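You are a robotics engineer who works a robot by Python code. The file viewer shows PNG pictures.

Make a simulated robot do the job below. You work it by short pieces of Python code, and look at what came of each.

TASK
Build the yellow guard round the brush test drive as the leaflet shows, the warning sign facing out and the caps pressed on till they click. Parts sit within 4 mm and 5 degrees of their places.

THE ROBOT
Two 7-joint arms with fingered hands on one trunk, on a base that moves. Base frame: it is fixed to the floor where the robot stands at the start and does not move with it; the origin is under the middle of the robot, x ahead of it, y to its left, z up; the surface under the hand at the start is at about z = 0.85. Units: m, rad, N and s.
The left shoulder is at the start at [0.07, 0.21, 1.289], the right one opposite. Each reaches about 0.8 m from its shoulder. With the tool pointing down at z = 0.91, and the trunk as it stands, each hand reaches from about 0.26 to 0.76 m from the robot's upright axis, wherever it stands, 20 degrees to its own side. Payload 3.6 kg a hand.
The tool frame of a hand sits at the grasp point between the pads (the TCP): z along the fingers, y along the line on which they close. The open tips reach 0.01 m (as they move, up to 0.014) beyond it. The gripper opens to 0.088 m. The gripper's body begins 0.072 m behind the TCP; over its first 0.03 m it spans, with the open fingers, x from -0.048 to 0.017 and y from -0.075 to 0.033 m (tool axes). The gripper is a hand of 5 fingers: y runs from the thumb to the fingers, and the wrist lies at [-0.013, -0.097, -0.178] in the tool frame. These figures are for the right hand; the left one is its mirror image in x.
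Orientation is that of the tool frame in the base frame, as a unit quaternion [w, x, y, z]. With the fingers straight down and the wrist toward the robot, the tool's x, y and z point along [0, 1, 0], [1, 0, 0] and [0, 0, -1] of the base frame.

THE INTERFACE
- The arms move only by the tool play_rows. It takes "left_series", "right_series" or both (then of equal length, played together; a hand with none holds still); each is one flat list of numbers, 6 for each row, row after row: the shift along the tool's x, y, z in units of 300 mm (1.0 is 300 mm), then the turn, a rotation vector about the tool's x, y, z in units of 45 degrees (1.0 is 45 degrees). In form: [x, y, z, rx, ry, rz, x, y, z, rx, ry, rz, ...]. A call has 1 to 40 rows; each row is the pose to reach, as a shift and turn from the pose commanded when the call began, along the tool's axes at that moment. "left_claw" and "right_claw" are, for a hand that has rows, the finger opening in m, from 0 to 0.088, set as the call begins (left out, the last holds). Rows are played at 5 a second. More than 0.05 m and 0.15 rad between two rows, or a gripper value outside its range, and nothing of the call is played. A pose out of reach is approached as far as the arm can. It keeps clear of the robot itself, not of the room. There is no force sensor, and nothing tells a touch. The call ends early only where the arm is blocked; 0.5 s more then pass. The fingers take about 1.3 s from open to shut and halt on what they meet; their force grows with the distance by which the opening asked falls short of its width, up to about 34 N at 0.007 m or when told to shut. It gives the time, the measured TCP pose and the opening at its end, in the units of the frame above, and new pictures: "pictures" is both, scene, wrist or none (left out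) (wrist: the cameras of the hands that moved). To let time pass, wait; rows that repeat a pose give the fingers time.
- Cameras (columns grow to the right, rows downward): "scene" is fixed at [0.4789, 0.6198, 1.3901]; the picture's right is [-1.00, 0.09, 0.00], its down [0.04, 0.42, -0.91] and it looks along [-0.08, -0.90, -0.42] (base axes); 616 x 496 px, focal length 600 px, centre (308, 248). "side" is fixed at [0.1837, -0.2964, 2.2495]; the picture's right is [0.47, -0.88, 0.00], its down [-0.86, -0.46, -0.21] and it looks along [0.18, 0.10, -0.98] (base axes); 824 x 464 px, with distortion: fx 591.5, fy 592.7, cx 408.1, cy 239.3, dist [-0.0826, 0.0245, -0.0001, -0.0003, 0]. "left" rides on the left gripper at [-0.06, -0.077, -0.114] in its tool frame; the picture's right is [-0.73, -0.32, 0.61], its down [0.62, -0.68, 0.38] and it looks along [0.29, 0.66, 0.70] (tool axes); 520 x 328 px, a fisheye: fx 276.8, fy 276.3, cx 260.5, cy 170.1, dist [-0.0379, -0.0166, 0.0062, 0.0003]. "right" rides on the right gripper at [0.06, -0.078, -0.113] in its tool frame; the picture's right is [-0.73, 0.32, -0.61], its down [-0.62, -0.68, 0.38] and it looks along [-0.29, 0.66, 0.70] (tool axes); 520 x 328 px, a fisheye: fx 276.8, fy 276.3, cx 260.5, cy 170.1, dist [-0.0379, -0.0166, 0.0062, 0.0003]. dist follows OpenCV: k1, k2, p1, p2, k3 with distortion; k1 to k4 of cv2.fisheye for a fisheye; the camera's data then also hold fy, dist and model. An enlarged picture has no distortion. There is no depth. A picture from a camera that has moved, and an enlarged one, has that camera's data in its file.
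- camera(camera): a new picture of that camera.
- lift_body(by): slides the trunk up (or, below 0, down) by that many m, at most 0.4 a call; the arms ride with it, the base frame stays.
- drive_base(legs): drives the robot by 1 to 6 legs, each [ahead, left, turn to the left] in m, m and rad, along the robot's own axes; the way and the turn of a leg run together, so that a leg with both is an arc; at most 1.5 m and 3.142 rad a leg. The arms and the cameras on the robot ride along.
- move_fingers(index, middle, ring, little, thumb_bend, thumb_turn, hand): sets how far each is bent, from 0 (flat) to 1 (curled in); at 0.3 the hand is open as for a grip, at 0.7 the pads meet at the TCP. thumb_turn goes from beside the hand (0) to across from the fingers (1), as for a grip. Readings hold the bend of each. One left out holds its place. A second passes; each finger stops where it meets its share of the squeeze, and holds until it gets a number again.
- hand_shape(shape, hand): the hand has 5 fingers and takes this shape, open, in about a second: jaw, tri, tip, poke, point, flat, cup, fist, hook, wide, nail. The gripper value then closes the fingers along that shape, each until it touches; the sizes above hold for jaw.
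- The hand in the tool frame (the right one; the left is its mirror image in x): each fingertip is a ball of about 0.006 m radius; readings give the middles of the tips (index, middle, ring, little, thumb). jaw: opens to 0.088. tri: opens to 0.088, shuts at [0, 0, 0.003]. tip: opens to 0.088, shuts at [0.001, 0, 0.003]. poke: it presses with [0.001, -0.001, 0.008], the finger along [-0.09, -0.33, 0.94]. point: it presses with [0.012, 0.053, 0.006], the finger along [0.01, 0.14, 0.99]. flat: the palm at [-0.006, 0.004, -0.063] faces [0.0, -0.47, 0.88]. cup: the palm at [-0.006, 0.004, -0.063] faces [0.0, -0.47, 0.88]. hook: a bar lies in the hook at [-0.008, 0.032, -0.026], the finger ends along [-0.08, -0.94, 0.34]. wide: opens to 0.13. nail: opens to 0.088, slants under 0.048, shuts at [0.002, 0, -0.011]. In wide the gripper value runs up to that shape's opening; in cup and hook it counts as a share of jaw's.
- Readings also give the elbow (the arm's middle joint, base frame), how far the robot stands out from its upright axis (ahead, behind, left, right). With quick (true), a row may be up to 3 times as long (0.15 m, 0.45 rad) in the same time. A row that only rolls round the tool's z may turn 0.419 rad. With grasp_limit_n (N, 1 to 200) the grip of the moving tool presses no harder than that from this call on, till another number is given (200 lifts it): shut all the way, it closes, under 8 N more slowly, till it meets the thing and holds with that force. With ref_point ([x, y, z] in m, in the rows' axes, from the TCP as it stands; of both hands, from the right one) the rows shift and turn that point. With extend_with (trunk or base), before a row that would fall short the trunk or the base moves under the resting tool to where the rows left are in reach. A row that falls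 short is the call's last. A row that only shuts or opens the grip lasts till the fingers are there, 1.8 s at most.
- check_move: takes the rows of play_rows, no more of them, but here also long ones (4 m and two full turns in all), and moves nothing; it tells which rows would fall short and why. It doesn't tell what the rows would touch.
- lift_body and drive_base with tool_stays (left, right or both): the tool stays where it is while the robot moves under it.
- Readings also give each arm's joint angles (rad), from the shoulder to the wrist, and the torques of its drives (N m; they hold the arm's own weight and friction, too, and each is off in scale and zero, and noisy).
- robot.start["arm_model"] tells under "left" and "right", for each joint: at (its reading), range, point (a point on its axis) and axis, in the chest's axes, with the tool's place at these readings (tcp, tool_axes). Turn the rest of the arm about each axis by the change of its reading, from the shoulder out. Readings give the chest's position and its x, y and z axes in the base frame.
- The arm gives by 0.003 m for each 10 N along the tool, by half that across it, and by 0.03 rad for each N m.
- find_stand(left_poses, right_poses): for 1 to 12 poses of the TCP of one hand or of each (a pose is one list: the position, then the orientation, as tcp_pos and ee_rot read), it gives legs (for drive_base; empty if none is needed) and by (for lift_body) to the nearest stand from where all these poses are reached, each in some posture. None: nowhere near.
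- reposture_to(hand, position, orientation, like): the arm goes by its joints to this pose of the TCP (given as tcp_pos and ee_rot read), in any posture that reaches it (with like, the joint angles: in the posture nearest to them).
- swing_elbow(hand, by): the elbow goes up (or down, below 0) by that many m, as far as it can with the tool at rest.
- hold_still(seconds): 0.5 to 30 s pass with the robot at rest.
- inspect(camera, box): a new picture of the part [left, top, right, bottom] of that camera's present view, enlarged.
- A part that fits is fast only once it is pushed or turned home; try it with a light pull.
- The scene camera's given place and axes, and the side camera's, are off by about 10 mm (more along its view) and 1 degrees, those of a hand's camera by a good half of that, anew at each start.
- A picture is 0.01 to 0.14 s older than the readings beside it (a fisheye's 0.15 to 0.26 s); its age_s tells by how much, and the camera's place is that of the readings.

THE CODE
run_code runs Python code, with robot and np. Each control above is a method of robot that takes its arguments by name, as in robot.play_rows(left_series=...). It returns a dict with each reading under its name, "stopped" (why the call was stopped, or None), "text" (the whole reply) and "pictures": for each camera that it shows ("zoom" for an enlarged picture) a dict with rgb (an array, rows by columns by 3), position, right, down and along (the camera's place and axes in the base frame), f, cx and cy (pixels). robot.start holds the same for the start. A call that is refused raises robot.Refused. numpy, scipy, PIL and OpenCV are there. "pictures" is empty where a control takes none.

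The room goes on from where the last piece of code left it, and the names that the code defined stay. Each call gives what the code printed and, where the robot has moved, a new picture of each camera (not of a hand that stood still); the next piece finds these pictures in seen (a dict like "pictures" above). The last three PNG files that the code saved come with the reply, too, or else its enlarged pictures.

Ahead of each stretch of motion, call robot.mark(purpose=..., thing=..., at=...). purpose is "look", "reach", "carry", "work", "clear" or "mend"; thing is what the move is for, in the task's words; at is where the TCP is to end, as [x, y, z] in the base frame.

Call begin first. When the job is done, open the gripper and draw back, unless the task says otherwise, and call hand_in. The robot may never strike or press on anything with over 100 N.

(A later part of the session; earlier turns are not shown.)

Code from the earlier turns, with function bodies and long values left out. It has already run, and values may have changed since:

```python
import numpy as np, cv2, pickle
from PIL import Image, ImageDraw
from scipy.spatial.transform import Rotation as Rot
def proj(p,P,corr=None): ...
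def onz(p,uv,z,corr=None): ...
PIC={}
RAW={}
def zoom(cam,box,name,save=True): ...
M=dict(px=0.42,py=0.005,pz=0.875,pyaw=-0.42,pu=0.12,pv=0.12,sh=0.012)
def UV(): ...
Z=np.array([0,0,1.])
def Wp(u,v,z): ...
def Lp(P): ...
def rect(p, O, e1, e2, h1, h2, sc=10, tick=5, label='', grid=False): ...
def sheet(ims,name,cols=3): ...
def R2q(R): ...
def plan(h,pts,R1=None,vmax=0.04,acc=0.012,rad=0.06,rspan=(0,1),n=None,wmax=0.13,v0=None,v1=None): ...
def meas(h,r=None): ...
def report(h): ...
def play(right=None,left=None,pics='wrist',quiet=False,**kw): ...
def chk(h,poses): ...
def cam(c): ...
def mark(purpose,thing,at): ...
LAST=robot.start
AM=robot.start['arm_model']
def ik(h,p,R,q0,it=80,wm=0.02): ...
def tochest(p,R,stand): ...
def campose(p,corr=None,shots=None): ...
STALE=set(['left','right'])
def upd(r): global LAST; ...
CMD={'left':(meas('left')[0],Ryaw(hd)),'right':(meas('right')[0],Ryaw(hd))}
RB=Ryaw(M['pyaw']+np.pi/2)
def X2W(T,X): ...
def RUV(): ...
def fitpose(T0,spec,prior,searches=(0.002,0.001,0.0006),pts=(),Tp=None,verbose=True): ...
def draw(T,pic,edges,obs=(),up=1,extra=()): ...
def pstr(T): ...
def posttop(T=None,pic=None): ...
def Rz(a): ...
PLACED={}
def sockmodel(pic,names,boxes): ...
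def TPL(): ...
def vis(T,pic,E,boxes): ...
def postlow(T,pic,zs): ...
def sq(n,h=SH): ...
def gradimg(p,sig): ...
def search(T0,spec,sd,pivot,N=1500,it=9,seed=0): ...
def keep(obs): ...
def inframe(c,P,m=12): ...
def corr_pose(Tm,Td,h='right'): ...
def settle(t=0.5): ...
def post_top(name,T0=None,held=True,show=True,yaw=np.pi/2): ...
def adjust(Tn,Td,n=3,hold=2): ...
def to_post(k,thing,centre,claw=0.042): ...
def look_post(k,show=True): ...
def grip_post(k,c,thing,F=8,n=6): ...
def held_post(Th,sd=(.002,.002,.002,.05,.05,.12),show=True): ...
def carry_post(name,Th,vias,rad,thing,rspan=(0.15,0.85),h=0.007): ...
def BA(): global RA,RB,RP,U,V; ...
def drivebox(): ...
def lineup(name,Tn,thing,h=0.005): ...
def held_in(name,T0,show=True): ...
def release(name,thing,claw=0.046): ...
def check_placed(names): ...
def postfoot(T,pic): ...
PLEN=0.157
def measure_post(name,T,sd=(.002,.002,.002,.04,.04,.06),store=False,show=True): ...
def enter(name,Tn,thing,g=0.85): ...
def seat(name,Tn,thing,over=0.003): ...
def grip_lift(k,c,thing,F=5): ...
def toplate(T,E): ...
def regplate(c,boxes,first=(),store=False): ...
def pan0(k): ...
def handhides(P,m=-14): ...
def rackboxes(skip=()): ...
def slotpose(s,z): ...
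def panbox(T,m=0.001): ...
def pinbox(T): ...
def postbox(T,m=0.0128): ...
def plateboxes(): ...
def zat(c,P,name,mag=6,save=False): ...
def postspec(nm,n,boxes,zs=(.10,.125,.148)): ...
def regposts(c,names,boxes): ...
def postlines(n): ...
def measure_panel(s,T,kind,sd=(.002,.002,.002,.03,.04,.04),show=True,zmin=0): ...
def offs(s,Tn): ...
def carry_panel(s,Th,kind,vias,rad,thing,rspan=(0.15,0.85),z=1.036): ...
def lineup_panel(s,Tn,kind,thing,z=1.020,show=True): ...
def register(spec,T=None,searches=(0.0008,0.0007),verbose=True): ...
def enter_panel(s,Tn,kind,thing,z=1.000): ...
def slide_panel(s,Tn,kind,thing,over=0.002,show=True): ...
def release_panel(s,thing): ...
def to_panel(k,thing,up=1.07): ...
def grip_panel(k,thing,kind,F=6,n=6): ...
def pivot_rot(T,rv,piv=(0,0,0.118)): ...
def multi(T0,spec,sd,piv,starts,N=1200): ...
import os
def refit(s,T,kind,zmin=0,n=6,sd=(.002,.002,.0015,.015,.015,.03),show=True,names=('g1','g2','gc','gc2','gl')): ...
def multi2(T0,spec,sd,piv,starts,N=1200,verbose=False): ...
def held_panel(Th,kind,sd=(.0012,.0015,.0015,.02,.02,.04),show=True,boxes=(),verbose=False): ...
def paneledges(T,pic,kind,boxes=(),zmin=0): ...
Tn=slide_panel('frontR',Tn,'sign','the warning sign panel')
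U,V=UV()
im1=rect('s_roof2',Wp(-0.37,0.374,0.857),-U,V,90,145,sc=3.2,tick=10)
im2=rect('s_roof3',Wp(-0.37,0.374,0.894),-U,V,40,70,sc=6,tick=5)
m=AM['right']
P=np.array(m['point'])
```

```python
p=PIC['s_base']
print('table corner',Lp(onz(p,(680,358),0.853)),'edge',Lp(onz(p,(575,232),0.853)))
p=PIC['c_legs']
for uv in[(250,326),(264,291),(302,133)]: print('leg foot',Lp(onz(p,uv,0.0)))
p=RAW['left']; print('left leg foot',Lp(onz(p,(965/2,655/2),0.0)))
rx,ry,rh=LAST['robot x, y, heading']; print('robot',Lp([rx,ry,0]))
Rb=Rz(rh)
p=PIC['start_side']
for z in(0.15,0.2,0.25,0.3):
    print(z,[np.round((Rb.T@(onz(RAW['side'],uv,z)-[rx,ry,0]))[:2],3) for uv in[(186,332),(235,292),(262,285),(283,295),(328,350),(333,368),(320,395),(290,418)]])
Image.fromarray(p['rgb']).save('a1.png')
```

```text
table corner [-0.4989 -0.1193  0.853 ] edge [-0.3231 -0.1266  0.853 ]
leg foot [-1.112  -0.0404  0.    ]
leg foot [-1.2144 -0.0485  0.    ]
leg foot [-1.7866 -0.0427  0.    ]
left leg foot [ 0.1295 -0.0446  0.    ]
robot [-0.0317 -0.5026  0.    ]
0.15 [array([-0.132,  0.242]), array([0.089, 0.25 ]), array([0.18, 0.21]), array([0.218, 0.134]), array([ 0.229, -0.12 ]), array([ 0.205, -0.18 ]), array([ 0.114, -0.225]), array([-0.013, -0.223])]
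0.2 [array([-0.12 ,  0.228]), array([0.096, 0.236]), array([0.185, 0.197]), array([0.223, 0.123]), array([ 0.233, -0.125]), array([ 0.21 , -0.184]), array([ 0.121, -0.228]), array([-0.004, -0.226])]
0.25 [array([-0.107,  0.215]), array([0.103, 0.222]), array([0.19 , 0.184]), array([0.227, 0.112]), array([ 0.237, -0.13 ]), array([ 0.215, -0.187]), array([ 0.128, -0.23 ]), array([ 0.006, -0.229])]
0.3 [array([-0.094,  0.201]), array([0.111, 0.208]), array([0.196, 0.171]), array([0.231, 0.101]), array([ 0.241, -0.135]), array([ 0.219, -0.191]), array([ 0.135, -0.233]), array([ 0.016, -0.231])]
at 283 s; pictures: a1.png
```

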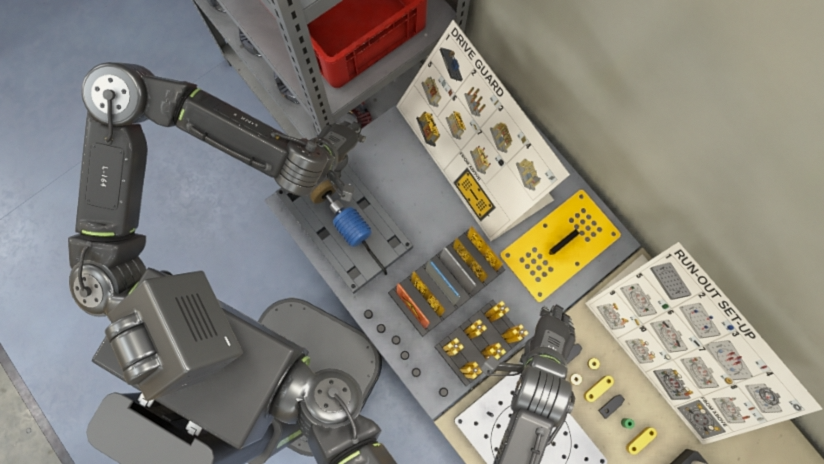

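```python
q0=np.array(LAST['right_joint angles']); h0=M['pyaw']
ROOF=Wp(-0.3707,0.3765,0.8875)
def Rroof(s): return Rot.from_rotvec(U*np.radians(s)*SG).as_matrix()@RB
SG=1
if (Rroof(10)[:,2]@V)<0: SG=-1
print(np.round(np.array([U,V,Z])@Rroof(10),2))
def trystand(u,v,hd,cz,poses,q=None,verbose=False):
    b=Wp(u,v,0); st=(b[0],b[1],h0+np.radians(hd),cz); q=q0.copy() if q is None else q; out=[]
    for p,R in poses:
        pc,Rc=tochest(p,R,st); q,e,mg,pts=ik('right',pc,Rc,q); el=Lp(Rz(st[2])@pts[3]+[b[0],b[1],cz])
        out.append((round(e*1e3,1),round(mg,2),np.round(q,2),np.round(el,2)))
    return out
for hd,v in((30,-0.395),(45,-0.40),(60,-0.395),(75,-0.375),(90,-0.345)):
    for u in(-0.25,-0.35,-0.45):
        for s in(0,10,20):
            o=trystand(u,v,hd,1.29,[(Wp(-0.3,0.0,1.08),Rroof(s)),(Wp(-0.37,0.2,1.0),Rroof(s)),(ROOF+0.05*Z,Rroof(s)),(ROOF,Rroof(s))])
            if o[-1][0]<2: print(hd,u,v,s,[x[:2] for x in o],o[-1][2],o[-1][3])
```

```text
[[ 0.    1.   -0.  ]
 [-0.98 -0.    0.17]
 [-0.17 -0.   -0.98]]
45 -0.25 -0.4 20 [(np.float64(161.5), np.float64(0.0)), (np.float64(0.0), np.float64(0.6)), (np.float64(0.0), np.float64(0.35)), (np.float64(0.0), np.float64(0.33))] [ 0.48  0.97 -0.14  0.53  1.69 -1.09 -1.94] [-0.45  0.05  1.15]
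45 -0.35 -0.4 20 [(np.float64(152.9), np.float64(0.0)), (np.float64(0.0), np.float64(0.53)), (np.float64(0.0), np.float64(0.48)), (np.float64(0.0), np.float64(0.46))] [ 0.55  0.89 -0.3   0.71  1.6  -0.95 -1.68] [-0.52  0.05  1.14]
45 -0.45 -0.4 20 [(np.float64(34.8), np.float64(0.0)), (np.float64(0.0), np.float64(0.56)), (np.float64(0.0), np.float64(0.55)), (np.float64(0.0), np.float64(0.54))] [ 0.75  0.75 -0.49  0.64  1.49 -0.87 -1.54] [-0.56  0.06  1.14]
60 -0.25 -0.395 20 [(np.float64(88.1), np.float64(0.0)), (np.float64(0.0), np.float64(0.15)), (np.float64(0.0), np.float64(0.14)), (np.float64(0.4), np.float64(0.0))] [ 2.97  2.16 -2.45  0.66  1.58 -1.18 -1.96] [-0.43  0.05  1.13]
60 -0.35 -0.395 10 [(np.float64(162.2), np.float64(0.0)), (np.float64(0.0), np.float64(0.45)), (np.float64(0.0), np.float64(0.31)), (np.float64(0.0), np.float64(0.29))] [ 0.15  1.08  0.08  0.6   1.78 -1.12 -1.71] [-0.49  0.08  1.15]
60 -0.35 -0.395 20 [(np.float64(232.6), np.float64(0.0)), (np.float64(0.0), np.float64(0.45)), (np.float64(0.0), np.float64(0.83)), (np.float64(0.0), np.float64(0.8))] [ 0.09  1.41 -0.79  0.91 -0.27  0.62  1.07] [-0.52  0.09  1.22]
60 -0.45 -0.395 10 [(np.float64(95.4), np.float64(0.0)), (np.float64(0.0), np.float64(0.55)), (np.float64(0.0), np.float64(0.42)), (np.float64(0.0), np.float64(0.39))] [ 0.4   1.01 -0.17  0.66  1.68 -1.02 -1.52] [-0.54  0.09  1.15]
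75 -0.25 -0.375 20 [(np.float64(182.0), np.float64(0.0)), (np.float64(77.1), np.float64(0.0)), (np.float64(0.0), np.float64(0.25)), (np.float64(0.0), np.float64(0.23))] [ 2.42  2.3  -2.01  0.68  1.78 -1.18 -2.05] [-0.41  0.05  1.14]
75 -0.35 -0.375 10 [(np.float64(115.5), np.float64(0.0)), (np.float64(0.0), np.float64(0.35)), (np.float64(0.0), np.float64(0.44)), (np.float64(0.0), np.float64(0.45))] [-0.19  1.54 -1.33  0.77  0.77  0.97  0.73] [-0.42  0.14  1.25]
75 -0.35 -0.375 20 [(np.float64(155.9), np.float64(0.0)), (np.float64(0.0), np.float64(0.15)), (np.float64(0.0), np.float64(0.58)), (np.float64(0.0), np.float64(0.57))] [-0.17  1.63 -1.42  1.01  1.1   0.84  0.34] [-0.42  0.14  1.28]
75 -0.45 -0.375 10 [(np.float64(213.1), np.float64(0.0)), (np.float64(0.0), np.float64(0.36)), (np.float64(0.0), np.float64(0.72)), (np.float64(0.0), np.float64(0.72))] [-0.    1.55 -1.12  0.91  0.34  0.7   0.98] [-0.51  0.14  1.26]
75 -0.45 -0.375 20 [(np.float64(273.0), np.float64(0.0)), (np.float64(0.0), np.float64(0.32)), (np.float64(0.0), np.float64(0.79)), (np.float64(0.0), np.float64(0.9))] [ 0.01  1.63 -1.23  1.12  0.78  0.52  0.5 ] [-0.51  0.14  1.28]
90 -0.25 -0.345 20 [(np.float64(518.0), np.float64(0.0)), (np.float64(643.6), np.float64(0.0)), (np.float64(9.0), np.float64(0.0)), (np.float64(0.0), np.float64(0.06))] [ 2.2   2.5  -1.69  0.54  1.82 -1.27 -2.2 ] [-0.36  0.07  1.15]
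90 -0.35 -0.345 10 [(np.float64(134.1), np.float64(0.0)), (np.float64(0.0), np.float64(0.26)), (np.float64(0.0), np.float64(0.01)), (np.float64(0.0), np.float64(0.11))] [-0.66  1.42 -1.61  0.79  1.56  1.31  0.51] [-0.33  0.16  1.23]
90 -0.45 -0.345 0 [(np.float64(117.5), np.float64(0.0)), (np.float64(0.0), np.float64(0.37)), (np.float64(0.0), np.float64(0.2)), (np.float64(0.0), np.float64(0.24))] [-0.42  1.5  -1.51  0.74  1.15  1.17  0.84] [-0.4   0.17  1.24]
90 -0.45 -0.345 10 [(np.float64(167.5), np.float64(0.0)), (np.float64(0.0), np.float64(0.14)), (np.float64(0.0), np.float64(0.36)), (np.float64(0.0), np.float64(0.38))] [-0.33  1.61 -1.6   1.02  1.36  1.03  0.51] [-0.39  0.17  1.28]
90 -0.45 -0.345 20 [(np.float64(227.4), np.float64(0.0)), (np.float64(37.8), np.float64(0.0)), (np.float64(0.0), np.float64(0.31)), (np.float64(0.0), np.float64(0.21))] [ 1.89  2.35 -2.3   1.2  -0.81  0.56  1.38] [-0.57  0.1   1.21]
at 283 s; pictures: none, as the robot has not moved
```

```python
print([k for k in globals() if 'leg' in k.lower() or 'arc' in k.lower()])
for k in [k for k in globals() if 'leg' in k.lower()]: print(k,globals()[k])
S1=(-0.42,-0.392,60); S0=(-0.0317,-0.5026,0)
def carryover(p,R,Sa,Sb):
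    # where a pose at stand Sa rides to at stand Sb
    A=Wp(Sa[0],Sa[1],0); B=Wp(Sb[0],Sb[1],0); dR=Rz(np.radians(Sb[2]-Sa[2])); return B+dR@(p-A),dR@R
Q1=Wp(-0.37,0.24,1.07); RR=Rroof(10)
P1,RP1=carryover(Q1,RR,S1,S0); print(Lp(P1))
p0,R0_=CMD['right']
a=p0.copy(); a[2]=1.075
ps=plan('right',[a,P1],RP1,vmax=0.042,rad=[0.025],rspan=(0.2,0.95))
print(len(ps),chk('right',ps))
o=trystand(*S0,1.29,ps[::3]+ps[-1:]); print([x[:2] for x in o],o[-1][2])
path=[(Q1,RR),(Wp(-0.37,0.32,1.0),RR),(ROOF+0.05*Z,RR),(ROOF,RR)]
o2=trystand(*S1,1.29,path,q=o[-1][2])
for x in o2: print(x)
RPL=Rz(-np.pi/2)@RR
o3=trystand(*S0,1.29,[(P1,RP1),(Wp(-0.3,-0.08,1.09),Rz(0.25)@RPL),(Wp(0,0,1.08),RPL),(Wp(0,0,1.048),RPL)],q=o[-1][2])
for x in o3: print(x)
print(robot.find_stand(right_poses=[list(ROOF)+R2q(RR)])['text'])
```

```text
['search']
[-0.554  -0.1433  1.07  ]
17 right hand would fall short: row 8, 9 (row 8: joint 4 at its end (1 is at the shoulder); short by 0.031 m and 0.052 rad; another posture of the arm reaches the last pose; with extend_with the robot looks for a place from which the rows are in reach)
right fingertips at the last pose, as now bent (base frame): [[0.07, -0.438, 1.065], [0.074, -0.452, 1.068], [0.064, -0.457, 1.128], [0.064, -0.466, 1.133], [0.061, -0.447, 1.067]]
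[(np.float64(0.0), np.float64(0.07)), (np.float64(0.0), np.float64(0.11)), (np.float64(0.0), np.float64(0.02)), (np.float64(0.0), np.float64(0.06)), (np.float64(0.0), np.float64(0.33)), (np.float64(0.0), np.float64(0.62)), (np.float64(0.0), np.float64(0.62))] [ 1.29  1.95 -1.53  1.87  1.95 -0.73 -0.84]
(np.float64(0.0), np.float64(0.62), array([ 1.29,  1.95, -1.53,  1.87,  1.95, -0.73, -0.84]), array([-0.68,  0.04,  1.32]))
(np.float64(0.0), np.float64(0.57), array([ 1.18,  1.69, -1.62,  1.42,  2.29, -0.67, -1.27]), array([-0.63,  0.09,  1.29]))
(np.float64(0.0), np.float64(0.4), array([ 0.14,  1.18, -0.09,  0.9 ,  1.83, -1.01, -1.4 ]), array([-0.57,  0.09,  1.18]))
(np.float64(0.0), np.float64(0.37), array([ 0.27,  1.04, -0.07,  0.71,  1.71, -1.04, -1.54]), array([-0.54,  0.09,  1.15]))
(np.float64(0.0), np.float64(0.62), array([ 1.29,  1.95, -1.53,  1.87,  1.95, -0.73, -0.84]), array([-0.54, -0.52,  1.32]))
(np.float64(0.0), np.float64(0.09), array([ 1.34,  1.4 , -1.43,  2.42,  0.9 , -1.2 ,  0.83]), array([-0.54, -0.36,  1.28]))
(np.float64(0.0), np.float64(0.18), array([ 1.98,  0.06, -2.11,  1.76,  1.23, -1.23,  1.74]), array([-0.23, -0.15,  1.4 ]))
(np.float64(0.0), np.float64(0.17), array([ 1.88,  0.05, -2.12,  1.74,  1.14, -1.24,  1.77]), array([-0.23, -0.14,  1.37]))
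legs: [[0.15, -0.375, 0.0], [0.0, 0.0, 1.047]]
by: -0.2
at 283 s; pictures: scene, side
```

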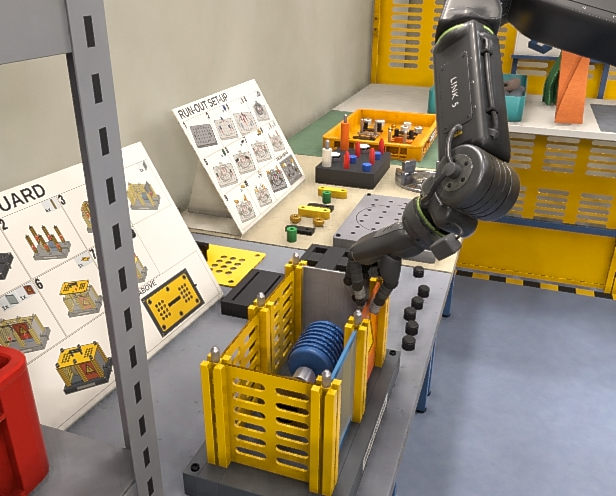

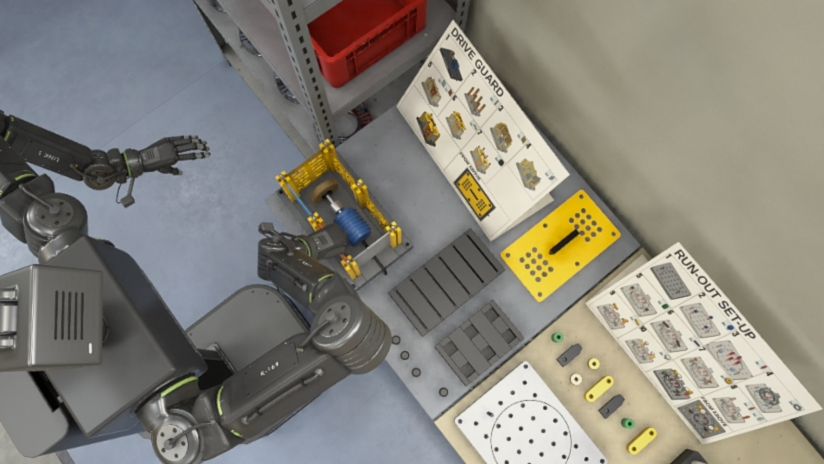

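```python
ps=plan('right',[a,Wp(-0.31,0.01,1.075),P1],RP1,vmax=0.042,rad=[0.025,0.15],rspan=(0.2,0.95))
print(len(ps),chk('right',ps))
import glob
fs=sorted(glob.glob('/workdir/runs/start0/*')); print(len(fs),fs[:8])
for f in fs:
    if os.path.isfile(f) and f.endswith(('.py','.txt','.json','.log')):
        s=open(f).read()
        if 'drive_base' in s: print(f); i=s.index('drive_base'); print(s[max(0,i-700):i+400])
```

```text
18 every row is in reach
right fingertips at the last pose, as now bent (base frame): [[0.07, -0.438, 1.065], [0.074, -0.452, 1.068], [0.064, -0.457, 1.128], [0.064, -0.466, 1.133], [0.061, -0.447, 1.067]]
37 ['/workdir/runs/start0/L1.png', '/workdir/runs/start0/L2.png', '/workdir/runs/start0/L3.png', '/workdir/runs/start0/a0.png', '/workdir/runs/start0/a1.png', '/workdir/runs/start0/a2.png', '/workdir/runs/start0/a3.png', '/workdir/runs/start0/b1.png']
at 283 s; pictures: scene, side
```

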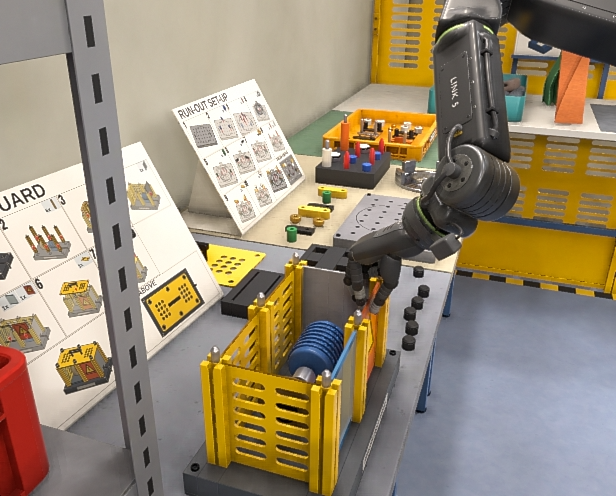

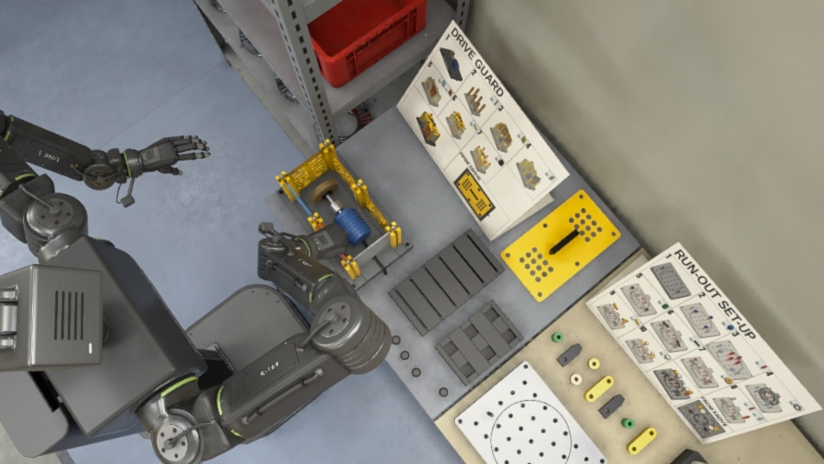

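```python
release_panel('frontR','the warning sign panel')
p0,R0_=CMD['right']; a=p0.copy(); a[2]=1.075
ps=plan('right',[a,Wp(-0.31,0.01,1.075),P1],RP1,vmax=0.042,rad=[0.025,0.15],rspan=(0.2,0.95))
t=chk('right',ps); print(t)
if t.startswith('every'):
    mark('reach','the roof',P1)
    r=play(ps,pics='none')
    zat('side',Wp(0,0,0.98),'s_guard',4.2,True); zat('scene',Wp(0,0,0.97),'c_guard',2.3,True); zat('left',Wp(0,0,0.97),'l_guard',2.8,True)
```

```text
gap 0.0235
every row is in reach
right fingertips at the last pose, as now bent (base frame): [[0.086, -0.437, 1.066], [0.086, -0.451, 1.068], [0.063, -0.458, 1.123], [0.063, -0.467, 1.129], [0.048, -0.448, 1.068]]
right t 288.8 uvz [-0.5549 -0.1424  1.07  ] err mm [-0.9  0.9  0. ] rot err deg [ 0.05  0.17 -0.05] gap 0.0254 stopped None
at 289 s; pictures: scene, right, side, s_guard.png, c_guard.png, l_guard.png
```

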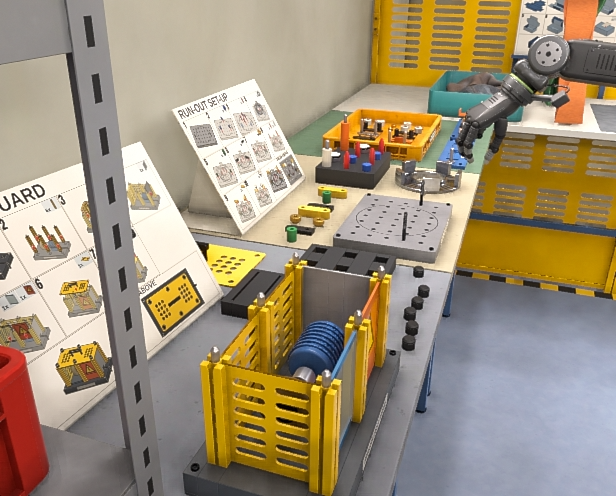

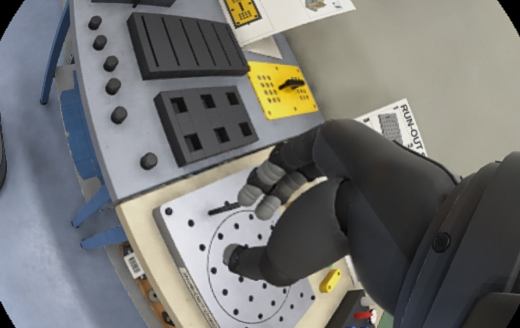

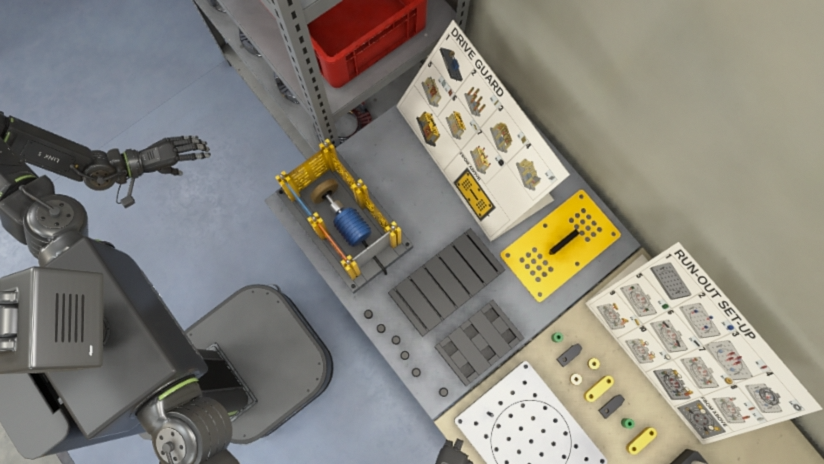

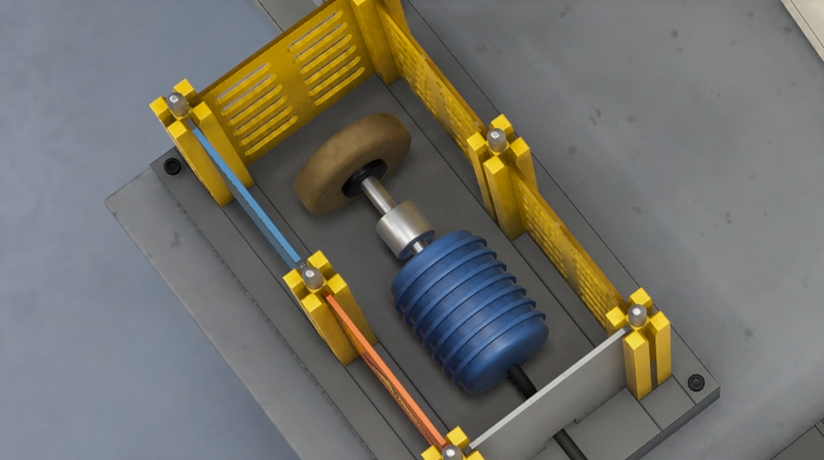

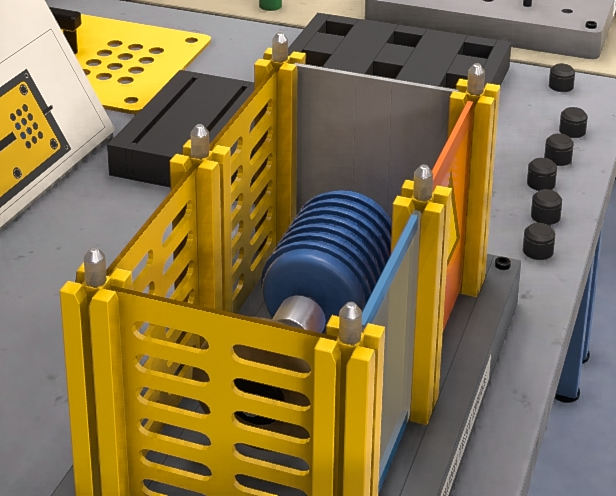

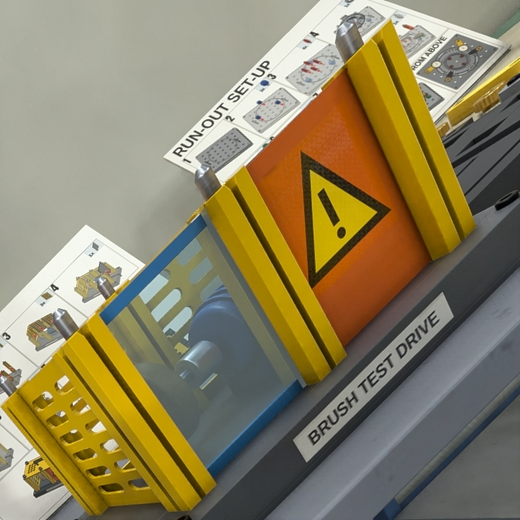

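```python
ims=[]
for n in ['BL','BM','BR','FL','FM','FR']:
    T_=PLACED[n]; P=X2W(T_,[0,0,PLEN]); zat('side',P,'gs',6); zat('scene',P,'gc2',6)
    spec=[('gc2',lambda T,n:posttop()),('gs',lambda T,n:posttop())]
    Tn_,obs=fitpose(T_,spec,[.0003,.0003,.0005,.02,.02,.02],(0.0012,0.0007),verbose=False)
    print(n,'old top',np.round(Lp(P)*1e3,1),'new',np.round(Lp(X2W(Tn_,[0,0,PLEN]))*1e3,1),len(obs))
    ims.append(rect('gs',Wp(round(Lp(P)[0],2),round(Lp(P)[1],2),1.0315),-U,V,15,15,sc=8,label=n))
zat('side',Wp(-0.27,-0.09,0.868),'s_caps1',6); zat('side',Wp(-0.39,-0.09,0.868),'s_caps2',6)
zat('right',Wp(-0.27,-0.09,0.868),'r_capsC1',6); zat('right',Wp(-0.39,-0.09,0.868),'r_capsC2',4.5); zat('scene',Wp(-0.3,-0.09,0.865),'c_caps',6)
sheet(ims,'a1',6)
sheet([rect(n,Wp(uc,-0.09,0.869),-U,V,75,28,sc=6,label=n) for n,uc in(('s_caps1',-0.27),('s_caps2',-0.39),('r_capsC1',-0.27),('r_capsC2',-0.39),('r_capsB',-0.27),('r_capsB2',-0.39))],'a2',2)
p=RAW['right']
for uv in[(76,224),(86,245),(45,100)]: print('leg foot',Lp(onz(p,uv,0.0)))
zoom('right',[20,80,160,290],'a3')
```

```text
BL old top [ 120.    59.8 1015. ] new [ 120.2   59.9 1014.7] 15
BM old top [   0.2   60.1 1015. ] new [   0.4   60.2 1014.8] 16
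BR old top [-119.9   59.7 1015. ] new [-119.9   59.8 1015.1] 16
FL old top [ 119.8  -60.2 1015. ] new [ 119.7  -60.1 1015.1] 16
FM old top [   0.   -60.2 1015. ] new [  -0.1  -60.2 1015.1] 16
FR old top [-119.6  -59.8 1015. ] new [-119.5  -59.7 1015.2] 16
leg foot [-0.4585 -0.0334  0.    ]
leg foot [-0.5537 -0.0281  0.    ]
leg foot [ 0.1227 -0.0236  0.    ]
at 289 s; pictures: a1.png, a2.png, a3.png
```

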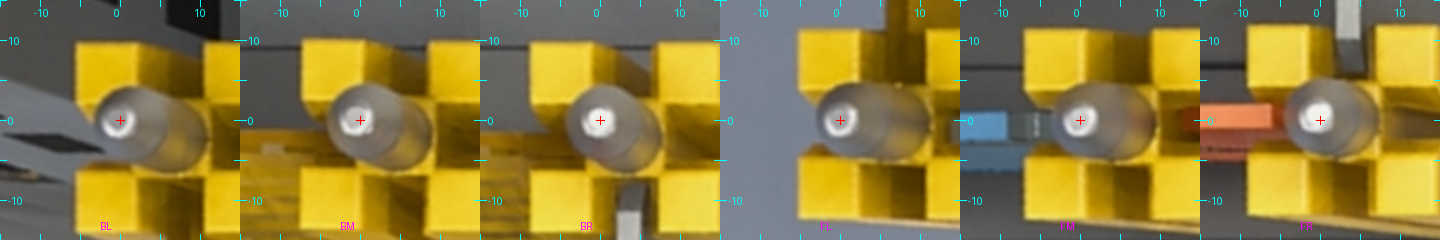

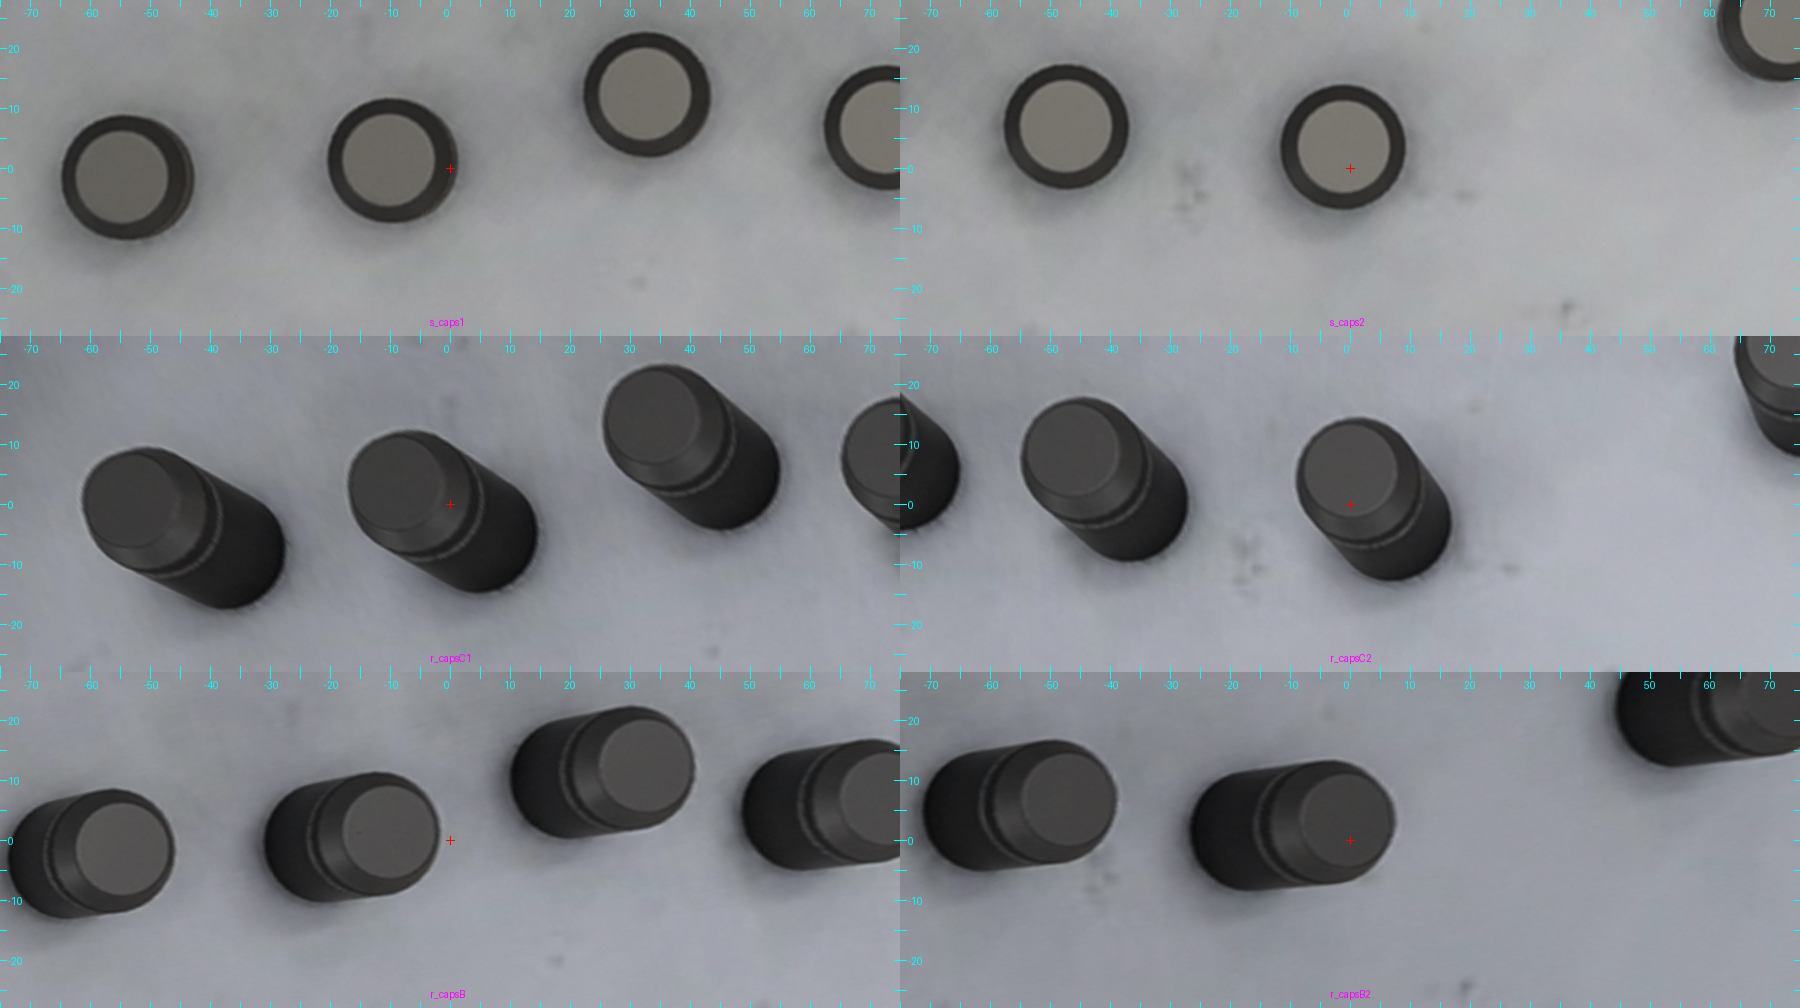

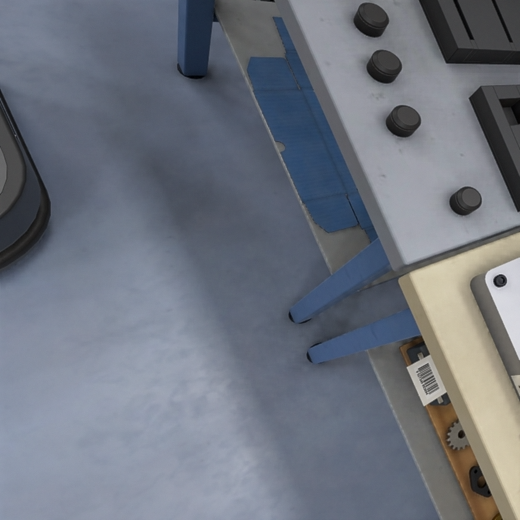

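```python
src='''
def arcleg(r,S):
    x,y,h=r['robot x, y, heading']; B=Wp(S[0],S[1],0); th=M['pyaw']+np.radians(S[2])-h
    d=Rz(-h)@(B-[x,y,0]); k=(th/2)/np.sin(th/2) if abs(th)>1e-6 else 1
    a=Rz(-th/2)@d*k; return [float(a[0]),float(a[1]),float(th)]
def drive(S,purpose,thing):
    r0=LAST; leg=arcleg(r0,S); print('leg',np.round(leg,3))
    x,y,h=r0['robot x, y, heading']; old={k:(meas(k),CMD[k]) for k in CMD}
    B=Wp(S[0],S[1],0); mark(purpose,thing,B+Rz(leg[2])@(CMD['right'][0]-[x,y,0]))
    r=robot.drive_base(legs=[leg]); upd(r); STALE.update(['left','right','side'])
    x1,y1,h1=r['robot x, y, heading']; print('landed',Lp([x1,y1,0]),np.degrees(h1-M['pyaw']),r['stopped'])
    for k in CMD:
        (pm,Rm),(pc,Rc)=old[k]; p1,R1=meas(k); dR=Rz(h1-h)
        CMD[k]=(p1+dR@(pc-pm),dR@Rc); report(k)
    return r
'''
open('/workdir/drv.py','w').write(src); exec(src)
CAPS0=[(-0.2153,-0.0915),(-0.2598,-0.0886),(-0.3024,-0.0775),(-0.3425,-0.083),(-0.3888,-0.0864),(-0.462,-0.065)]
zat('side',Wp(-0.46,-0.065,0.868),'s_caps3',6)
STAND0=(-0.0317,-0.5026,0)
r=drive(S1,'reach','the roof')
```

```text
leg [-0.103 -0.41   1.045]
landed [-0.4203 -0.3962  0.    ] 57.93337509315015 None
left t 292.2 uvz [ 0.0055 -0.52    0.9597] err mm [-2.7 -1.4 -0.7] rot err deg [-0.   -0.01  0.06] gap 0.0878 stopped None
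right t 292.2 uvz [-0.3991  0.2347  1.0698] err mm [0.3 1.2 0. ] rot err deg [ 0.23  0.03 -0.06] gap 0.0254 stopped None
at 292 s; pictures: scene, right, left, side, 1321_zoom.png
```

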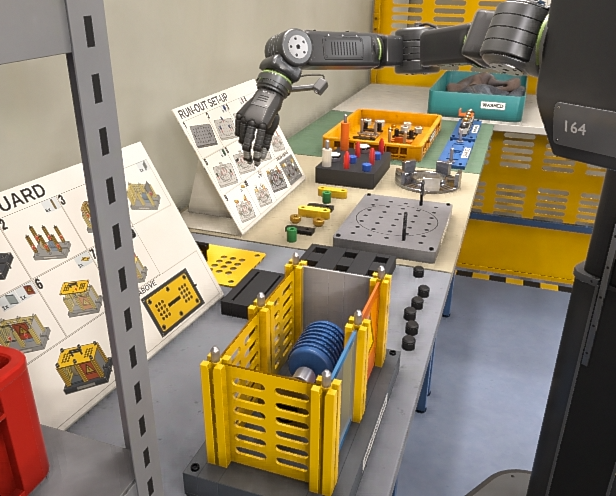

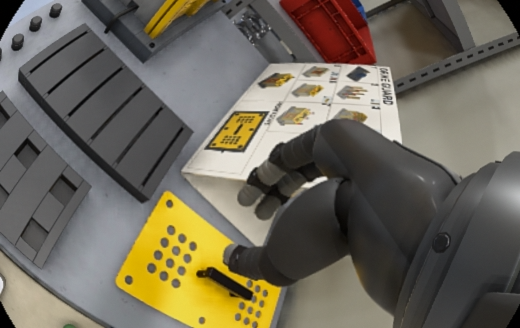

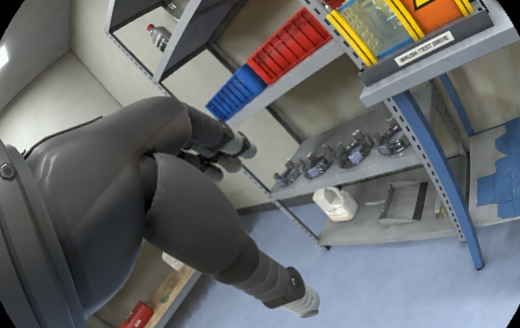

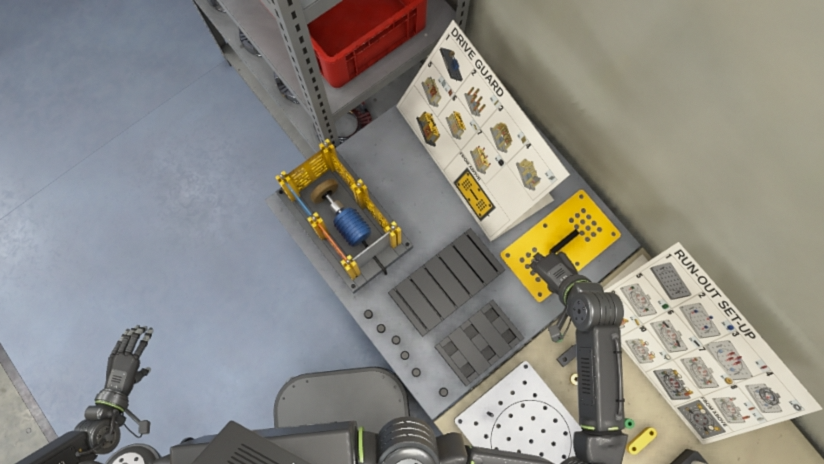

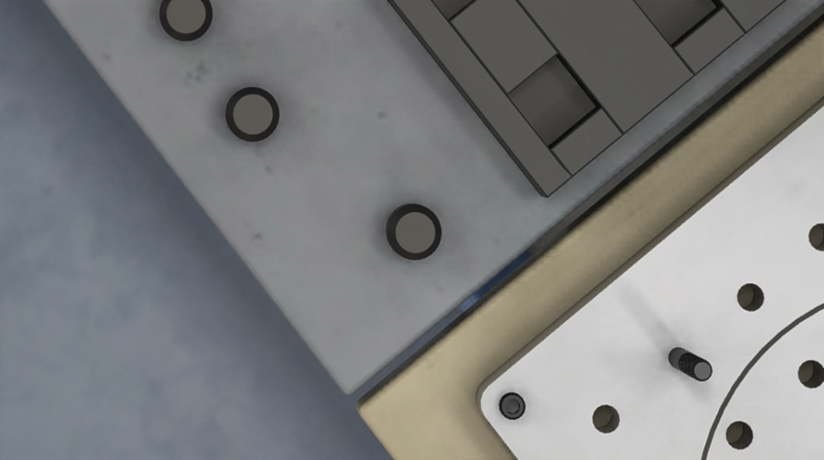

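```python
src='''
RF=dict(t=0.003,rp=0.0056,rv=0.0067,hz=0.037,hw=0.0075,hl=0.0412,hb=0.010)
PINH=[(x,y) for x in(-0.12,0,0.12) for y in(-0.06,0.06)]
VENT=[(s*x,y) for s in(-1,1) for x in(0.06,0.08,0.10) for y in(-0.03,-0.01,0.01,0.03)]
def handlebox(T,m=0.0015): return (T,[-RF['hl']-m,-RF['hw']-m,0.0005],[RF['hl']+m,RF['hw']+m,RF['hz']+m])
def roofedges(T,pic,boxes=(),holes=True,handle=False,hand=True):
    p=PIC[pic]; c=T[1].T@(campose(p)[1]-T[0]); E=[]; o=dict(parts=1); t=RF['t']
    up=c[2]>0
    for ax,L,Wd in((0,0.135,0.075),(1,0.075,0.135)):
        ts=np.linspace(-Wd+0.01,Wd-0.01,5 if ax==0 else 9)
        for s in(-1,1):
            face=c[ax]*s>L
            zs=([0,-t] if face else ([0] if up else [-t]))
            for z in zs:
                for a,b in zip(ts[:-1],ts[1:]):
                    A=[s*L,a,z] if ax==0 else [a,s*L,z]; B=[s*L,b,z] if ax==0 else [b,s*L,z]; E.append((A,B,o))
    if holes and up:
        for (x,y),r in [(h,RF['rp']) for h in PINH]+[(h,RF['rv']) for h in VENT]:
            d=c-[x,y,0]; el=np.arctan2(d[2],np.hypot(d[0],d[1])); a0=np.arctan2(d[1],d[0])
            if el<0.45: continue
            for da in(0,1.0,-1.0):
                for z,a in((0,a0+da),(-t,a0+np.pi+da)):
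                    n=np.array([np.cos(a),np.sin(a),0]); tg=np.array([-n[1],n[0],0]); C=np.array([x,y,z])+n*(r-0.00008)
                    E.append((C-tg*0.0016,C+tg*0.0016,o))
    bx=list(boxes)+[handlebox(T)]
    if hand:
        if p['cam']=='right': E=[e for e in E if not any(handhides(X2W(T,X),-8) for X in(e[0],e[1]))]
        else: bx+=armboxes()
    H,W_=p['rgb'].shape[:2]; R_,t_=campose(p)
    def inside(X):
        P=X2W(T,X)
        if (P-t_)@R_[:,2]<0.01: return False
        u,v=proj(p,P); return 4<u<W_-4 and 4<v<H-4
    E=[e for e in E if inside(e[0]) and inside(e[1])]
    return vis(T,pic,E,bx)
def armboxes(h='right'):
    Tt=meas(h); B=[(Tt,[-0.05,-0.045,-0.11],[0.025,0.05,-0.02]),(Tt,[-0.02,-0.035,-0.03],[0.02,0.035,0.011]),(Tt,[-0.075,-0.16,-0.24],[0.085,-0.01,-0.08])]
    w=X2W(Tt,[-0.013,-0.097,-0.178]); e=np.array(LAST[h+'_elbow']); d=(e-w); L=np.linalg.norm(d); d/=L
    a=np.cross(d,[0,0,1.]); a/=np.linalg.norm(a); B.append(((w,np.array([d,a,np.cross(d,a)]).T),[0,-0.055,-0.055],[L+0.06,0.055,0.055]))
    return B
'''
open('/workdir/roof.py','w').write(src); exec(src)
TR0=(Wp(-0.3707,0.3765,0.857),RUV()@Rz(np.radians(-0.3)))
LEAF=[((Wp(-0.266,0.3235,0.985),RUV()@Rot.from_rotvec([0,0.515,0]).as_matrix()),[-0.003,-0.005,-0.15],[0.003,0.4,0.15])]
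zat('right',Wp(-0.37,0.31,0.857),'g1',4); zat('right',Wp(-0.38,0.42,0.857),'g2',5); zat('scene',Wp(-0.37,0.30,0.86),'gc',6)
Ts,obs=fitpose(TR0,[('s_roof2',lambda T,n:roofedges(T,n,hand=False))],[.003,.003,.002,.003,.003,.02],(0.0012,0.0008)); print('side only',pstr(Ts)); TRS=Ts
spec=[(n,lambda T,n:roofedges(T,n)) for n in('g1','g2')]
T2=search(Ts,spec,[.002,.002,.001,.003,.003,.008],[0,0,0]); T2,obs2=fitpose(T2,spec,[.003,.003,.003,.005,.005,.02],(0.0012,0.0008)); print('right only',pstr(T2))
sheet([draw(T2,n,f(T2,n),obs2) for n,f in spec]+[draw(Ts,'gc',roofedges(Ts,'gc',LEAF))],'a1')
draw(Ts,'s_roof2',roofedges(Ts,'s_roof2',hand=False),obs).save('a2.png')
```

```text
fit n 204 med 0.87 out 0 sd mm [0.32 0.05 0.96] deg [0.15 0.12 0.03]
side only uvz [-370.99  377.26  855.87] lean(u,v) deg 0.01 0.02 yaw -0.34
  fit n 155 med 0.34 out 0 sd mm [0.1  0.05 0.16] deg [0.08 0.05 0.02]
right only uvz [-371.2   377.56  853.62] lean(u,v) deg 0.00 -0.19 yaw -0.43
at 292 s; pictures: a1.png, a2.png
```

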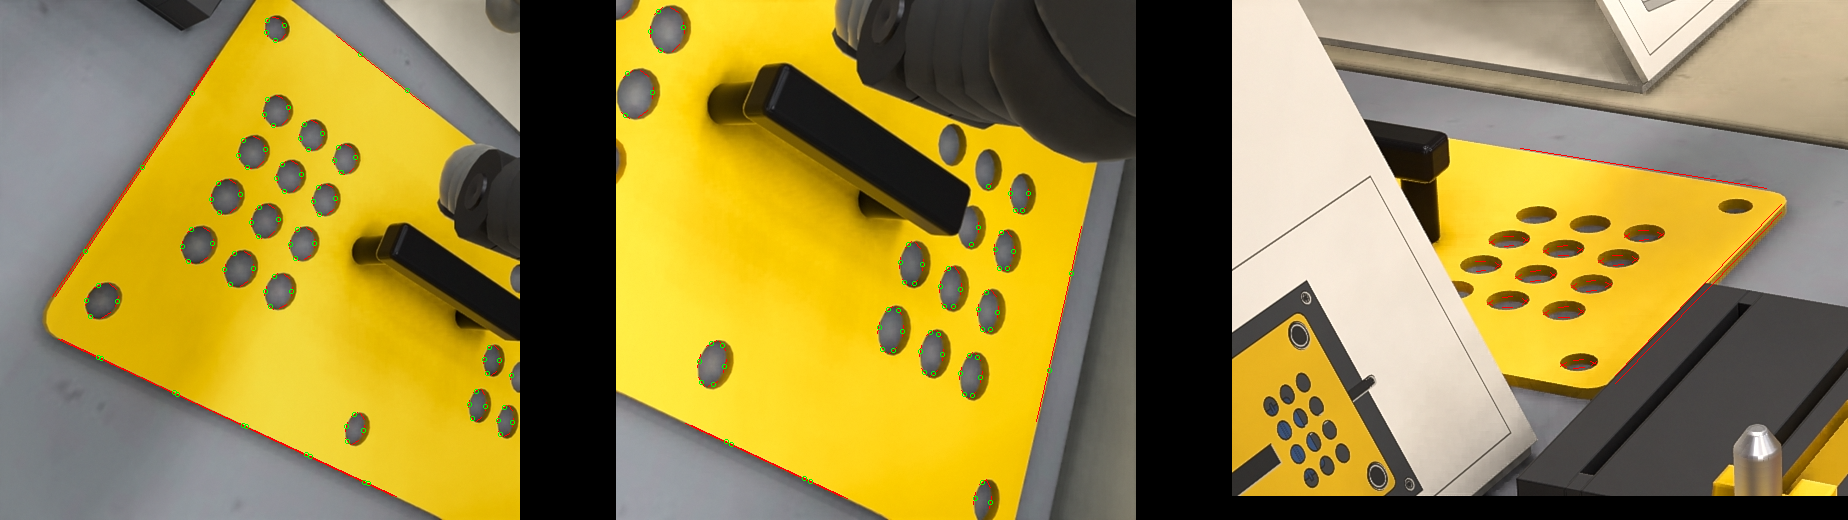

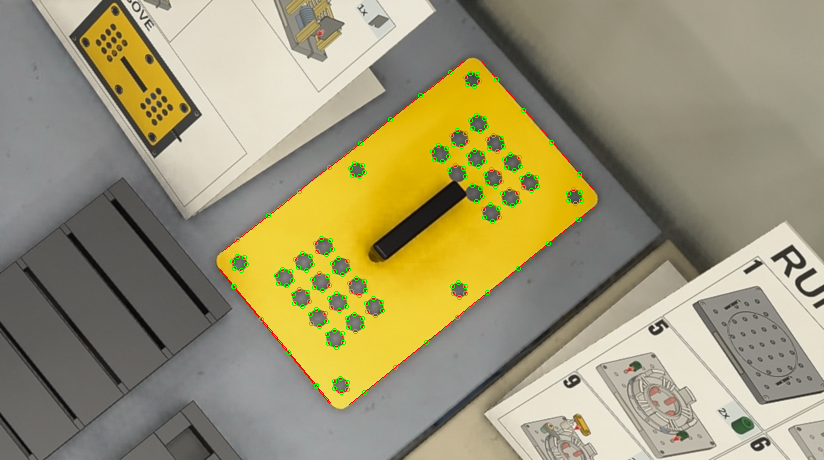

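```python
im1=rect('g2',X2W(T2,[0,-0.0075,0.02]),T2[1][:,0],T2[1][:,2],50,25,sc=9,label='side face, centre z=+20')
im2=rect('g2',X2W(T2,[0,0,0.037]),T2[1][:,0],T2[1][:,1],50,25,sc=9,label='top at 37')
im3=rect('gc',X2W(TRS,[0,0.0075,0.02]),-T2[1][:,0],T2[1][:,2],50,25,sc=9,label='scene side face')
sheet([im1,im2,im3],'a1',2)
```

```text
at 292 s; pictures: a1.png
```

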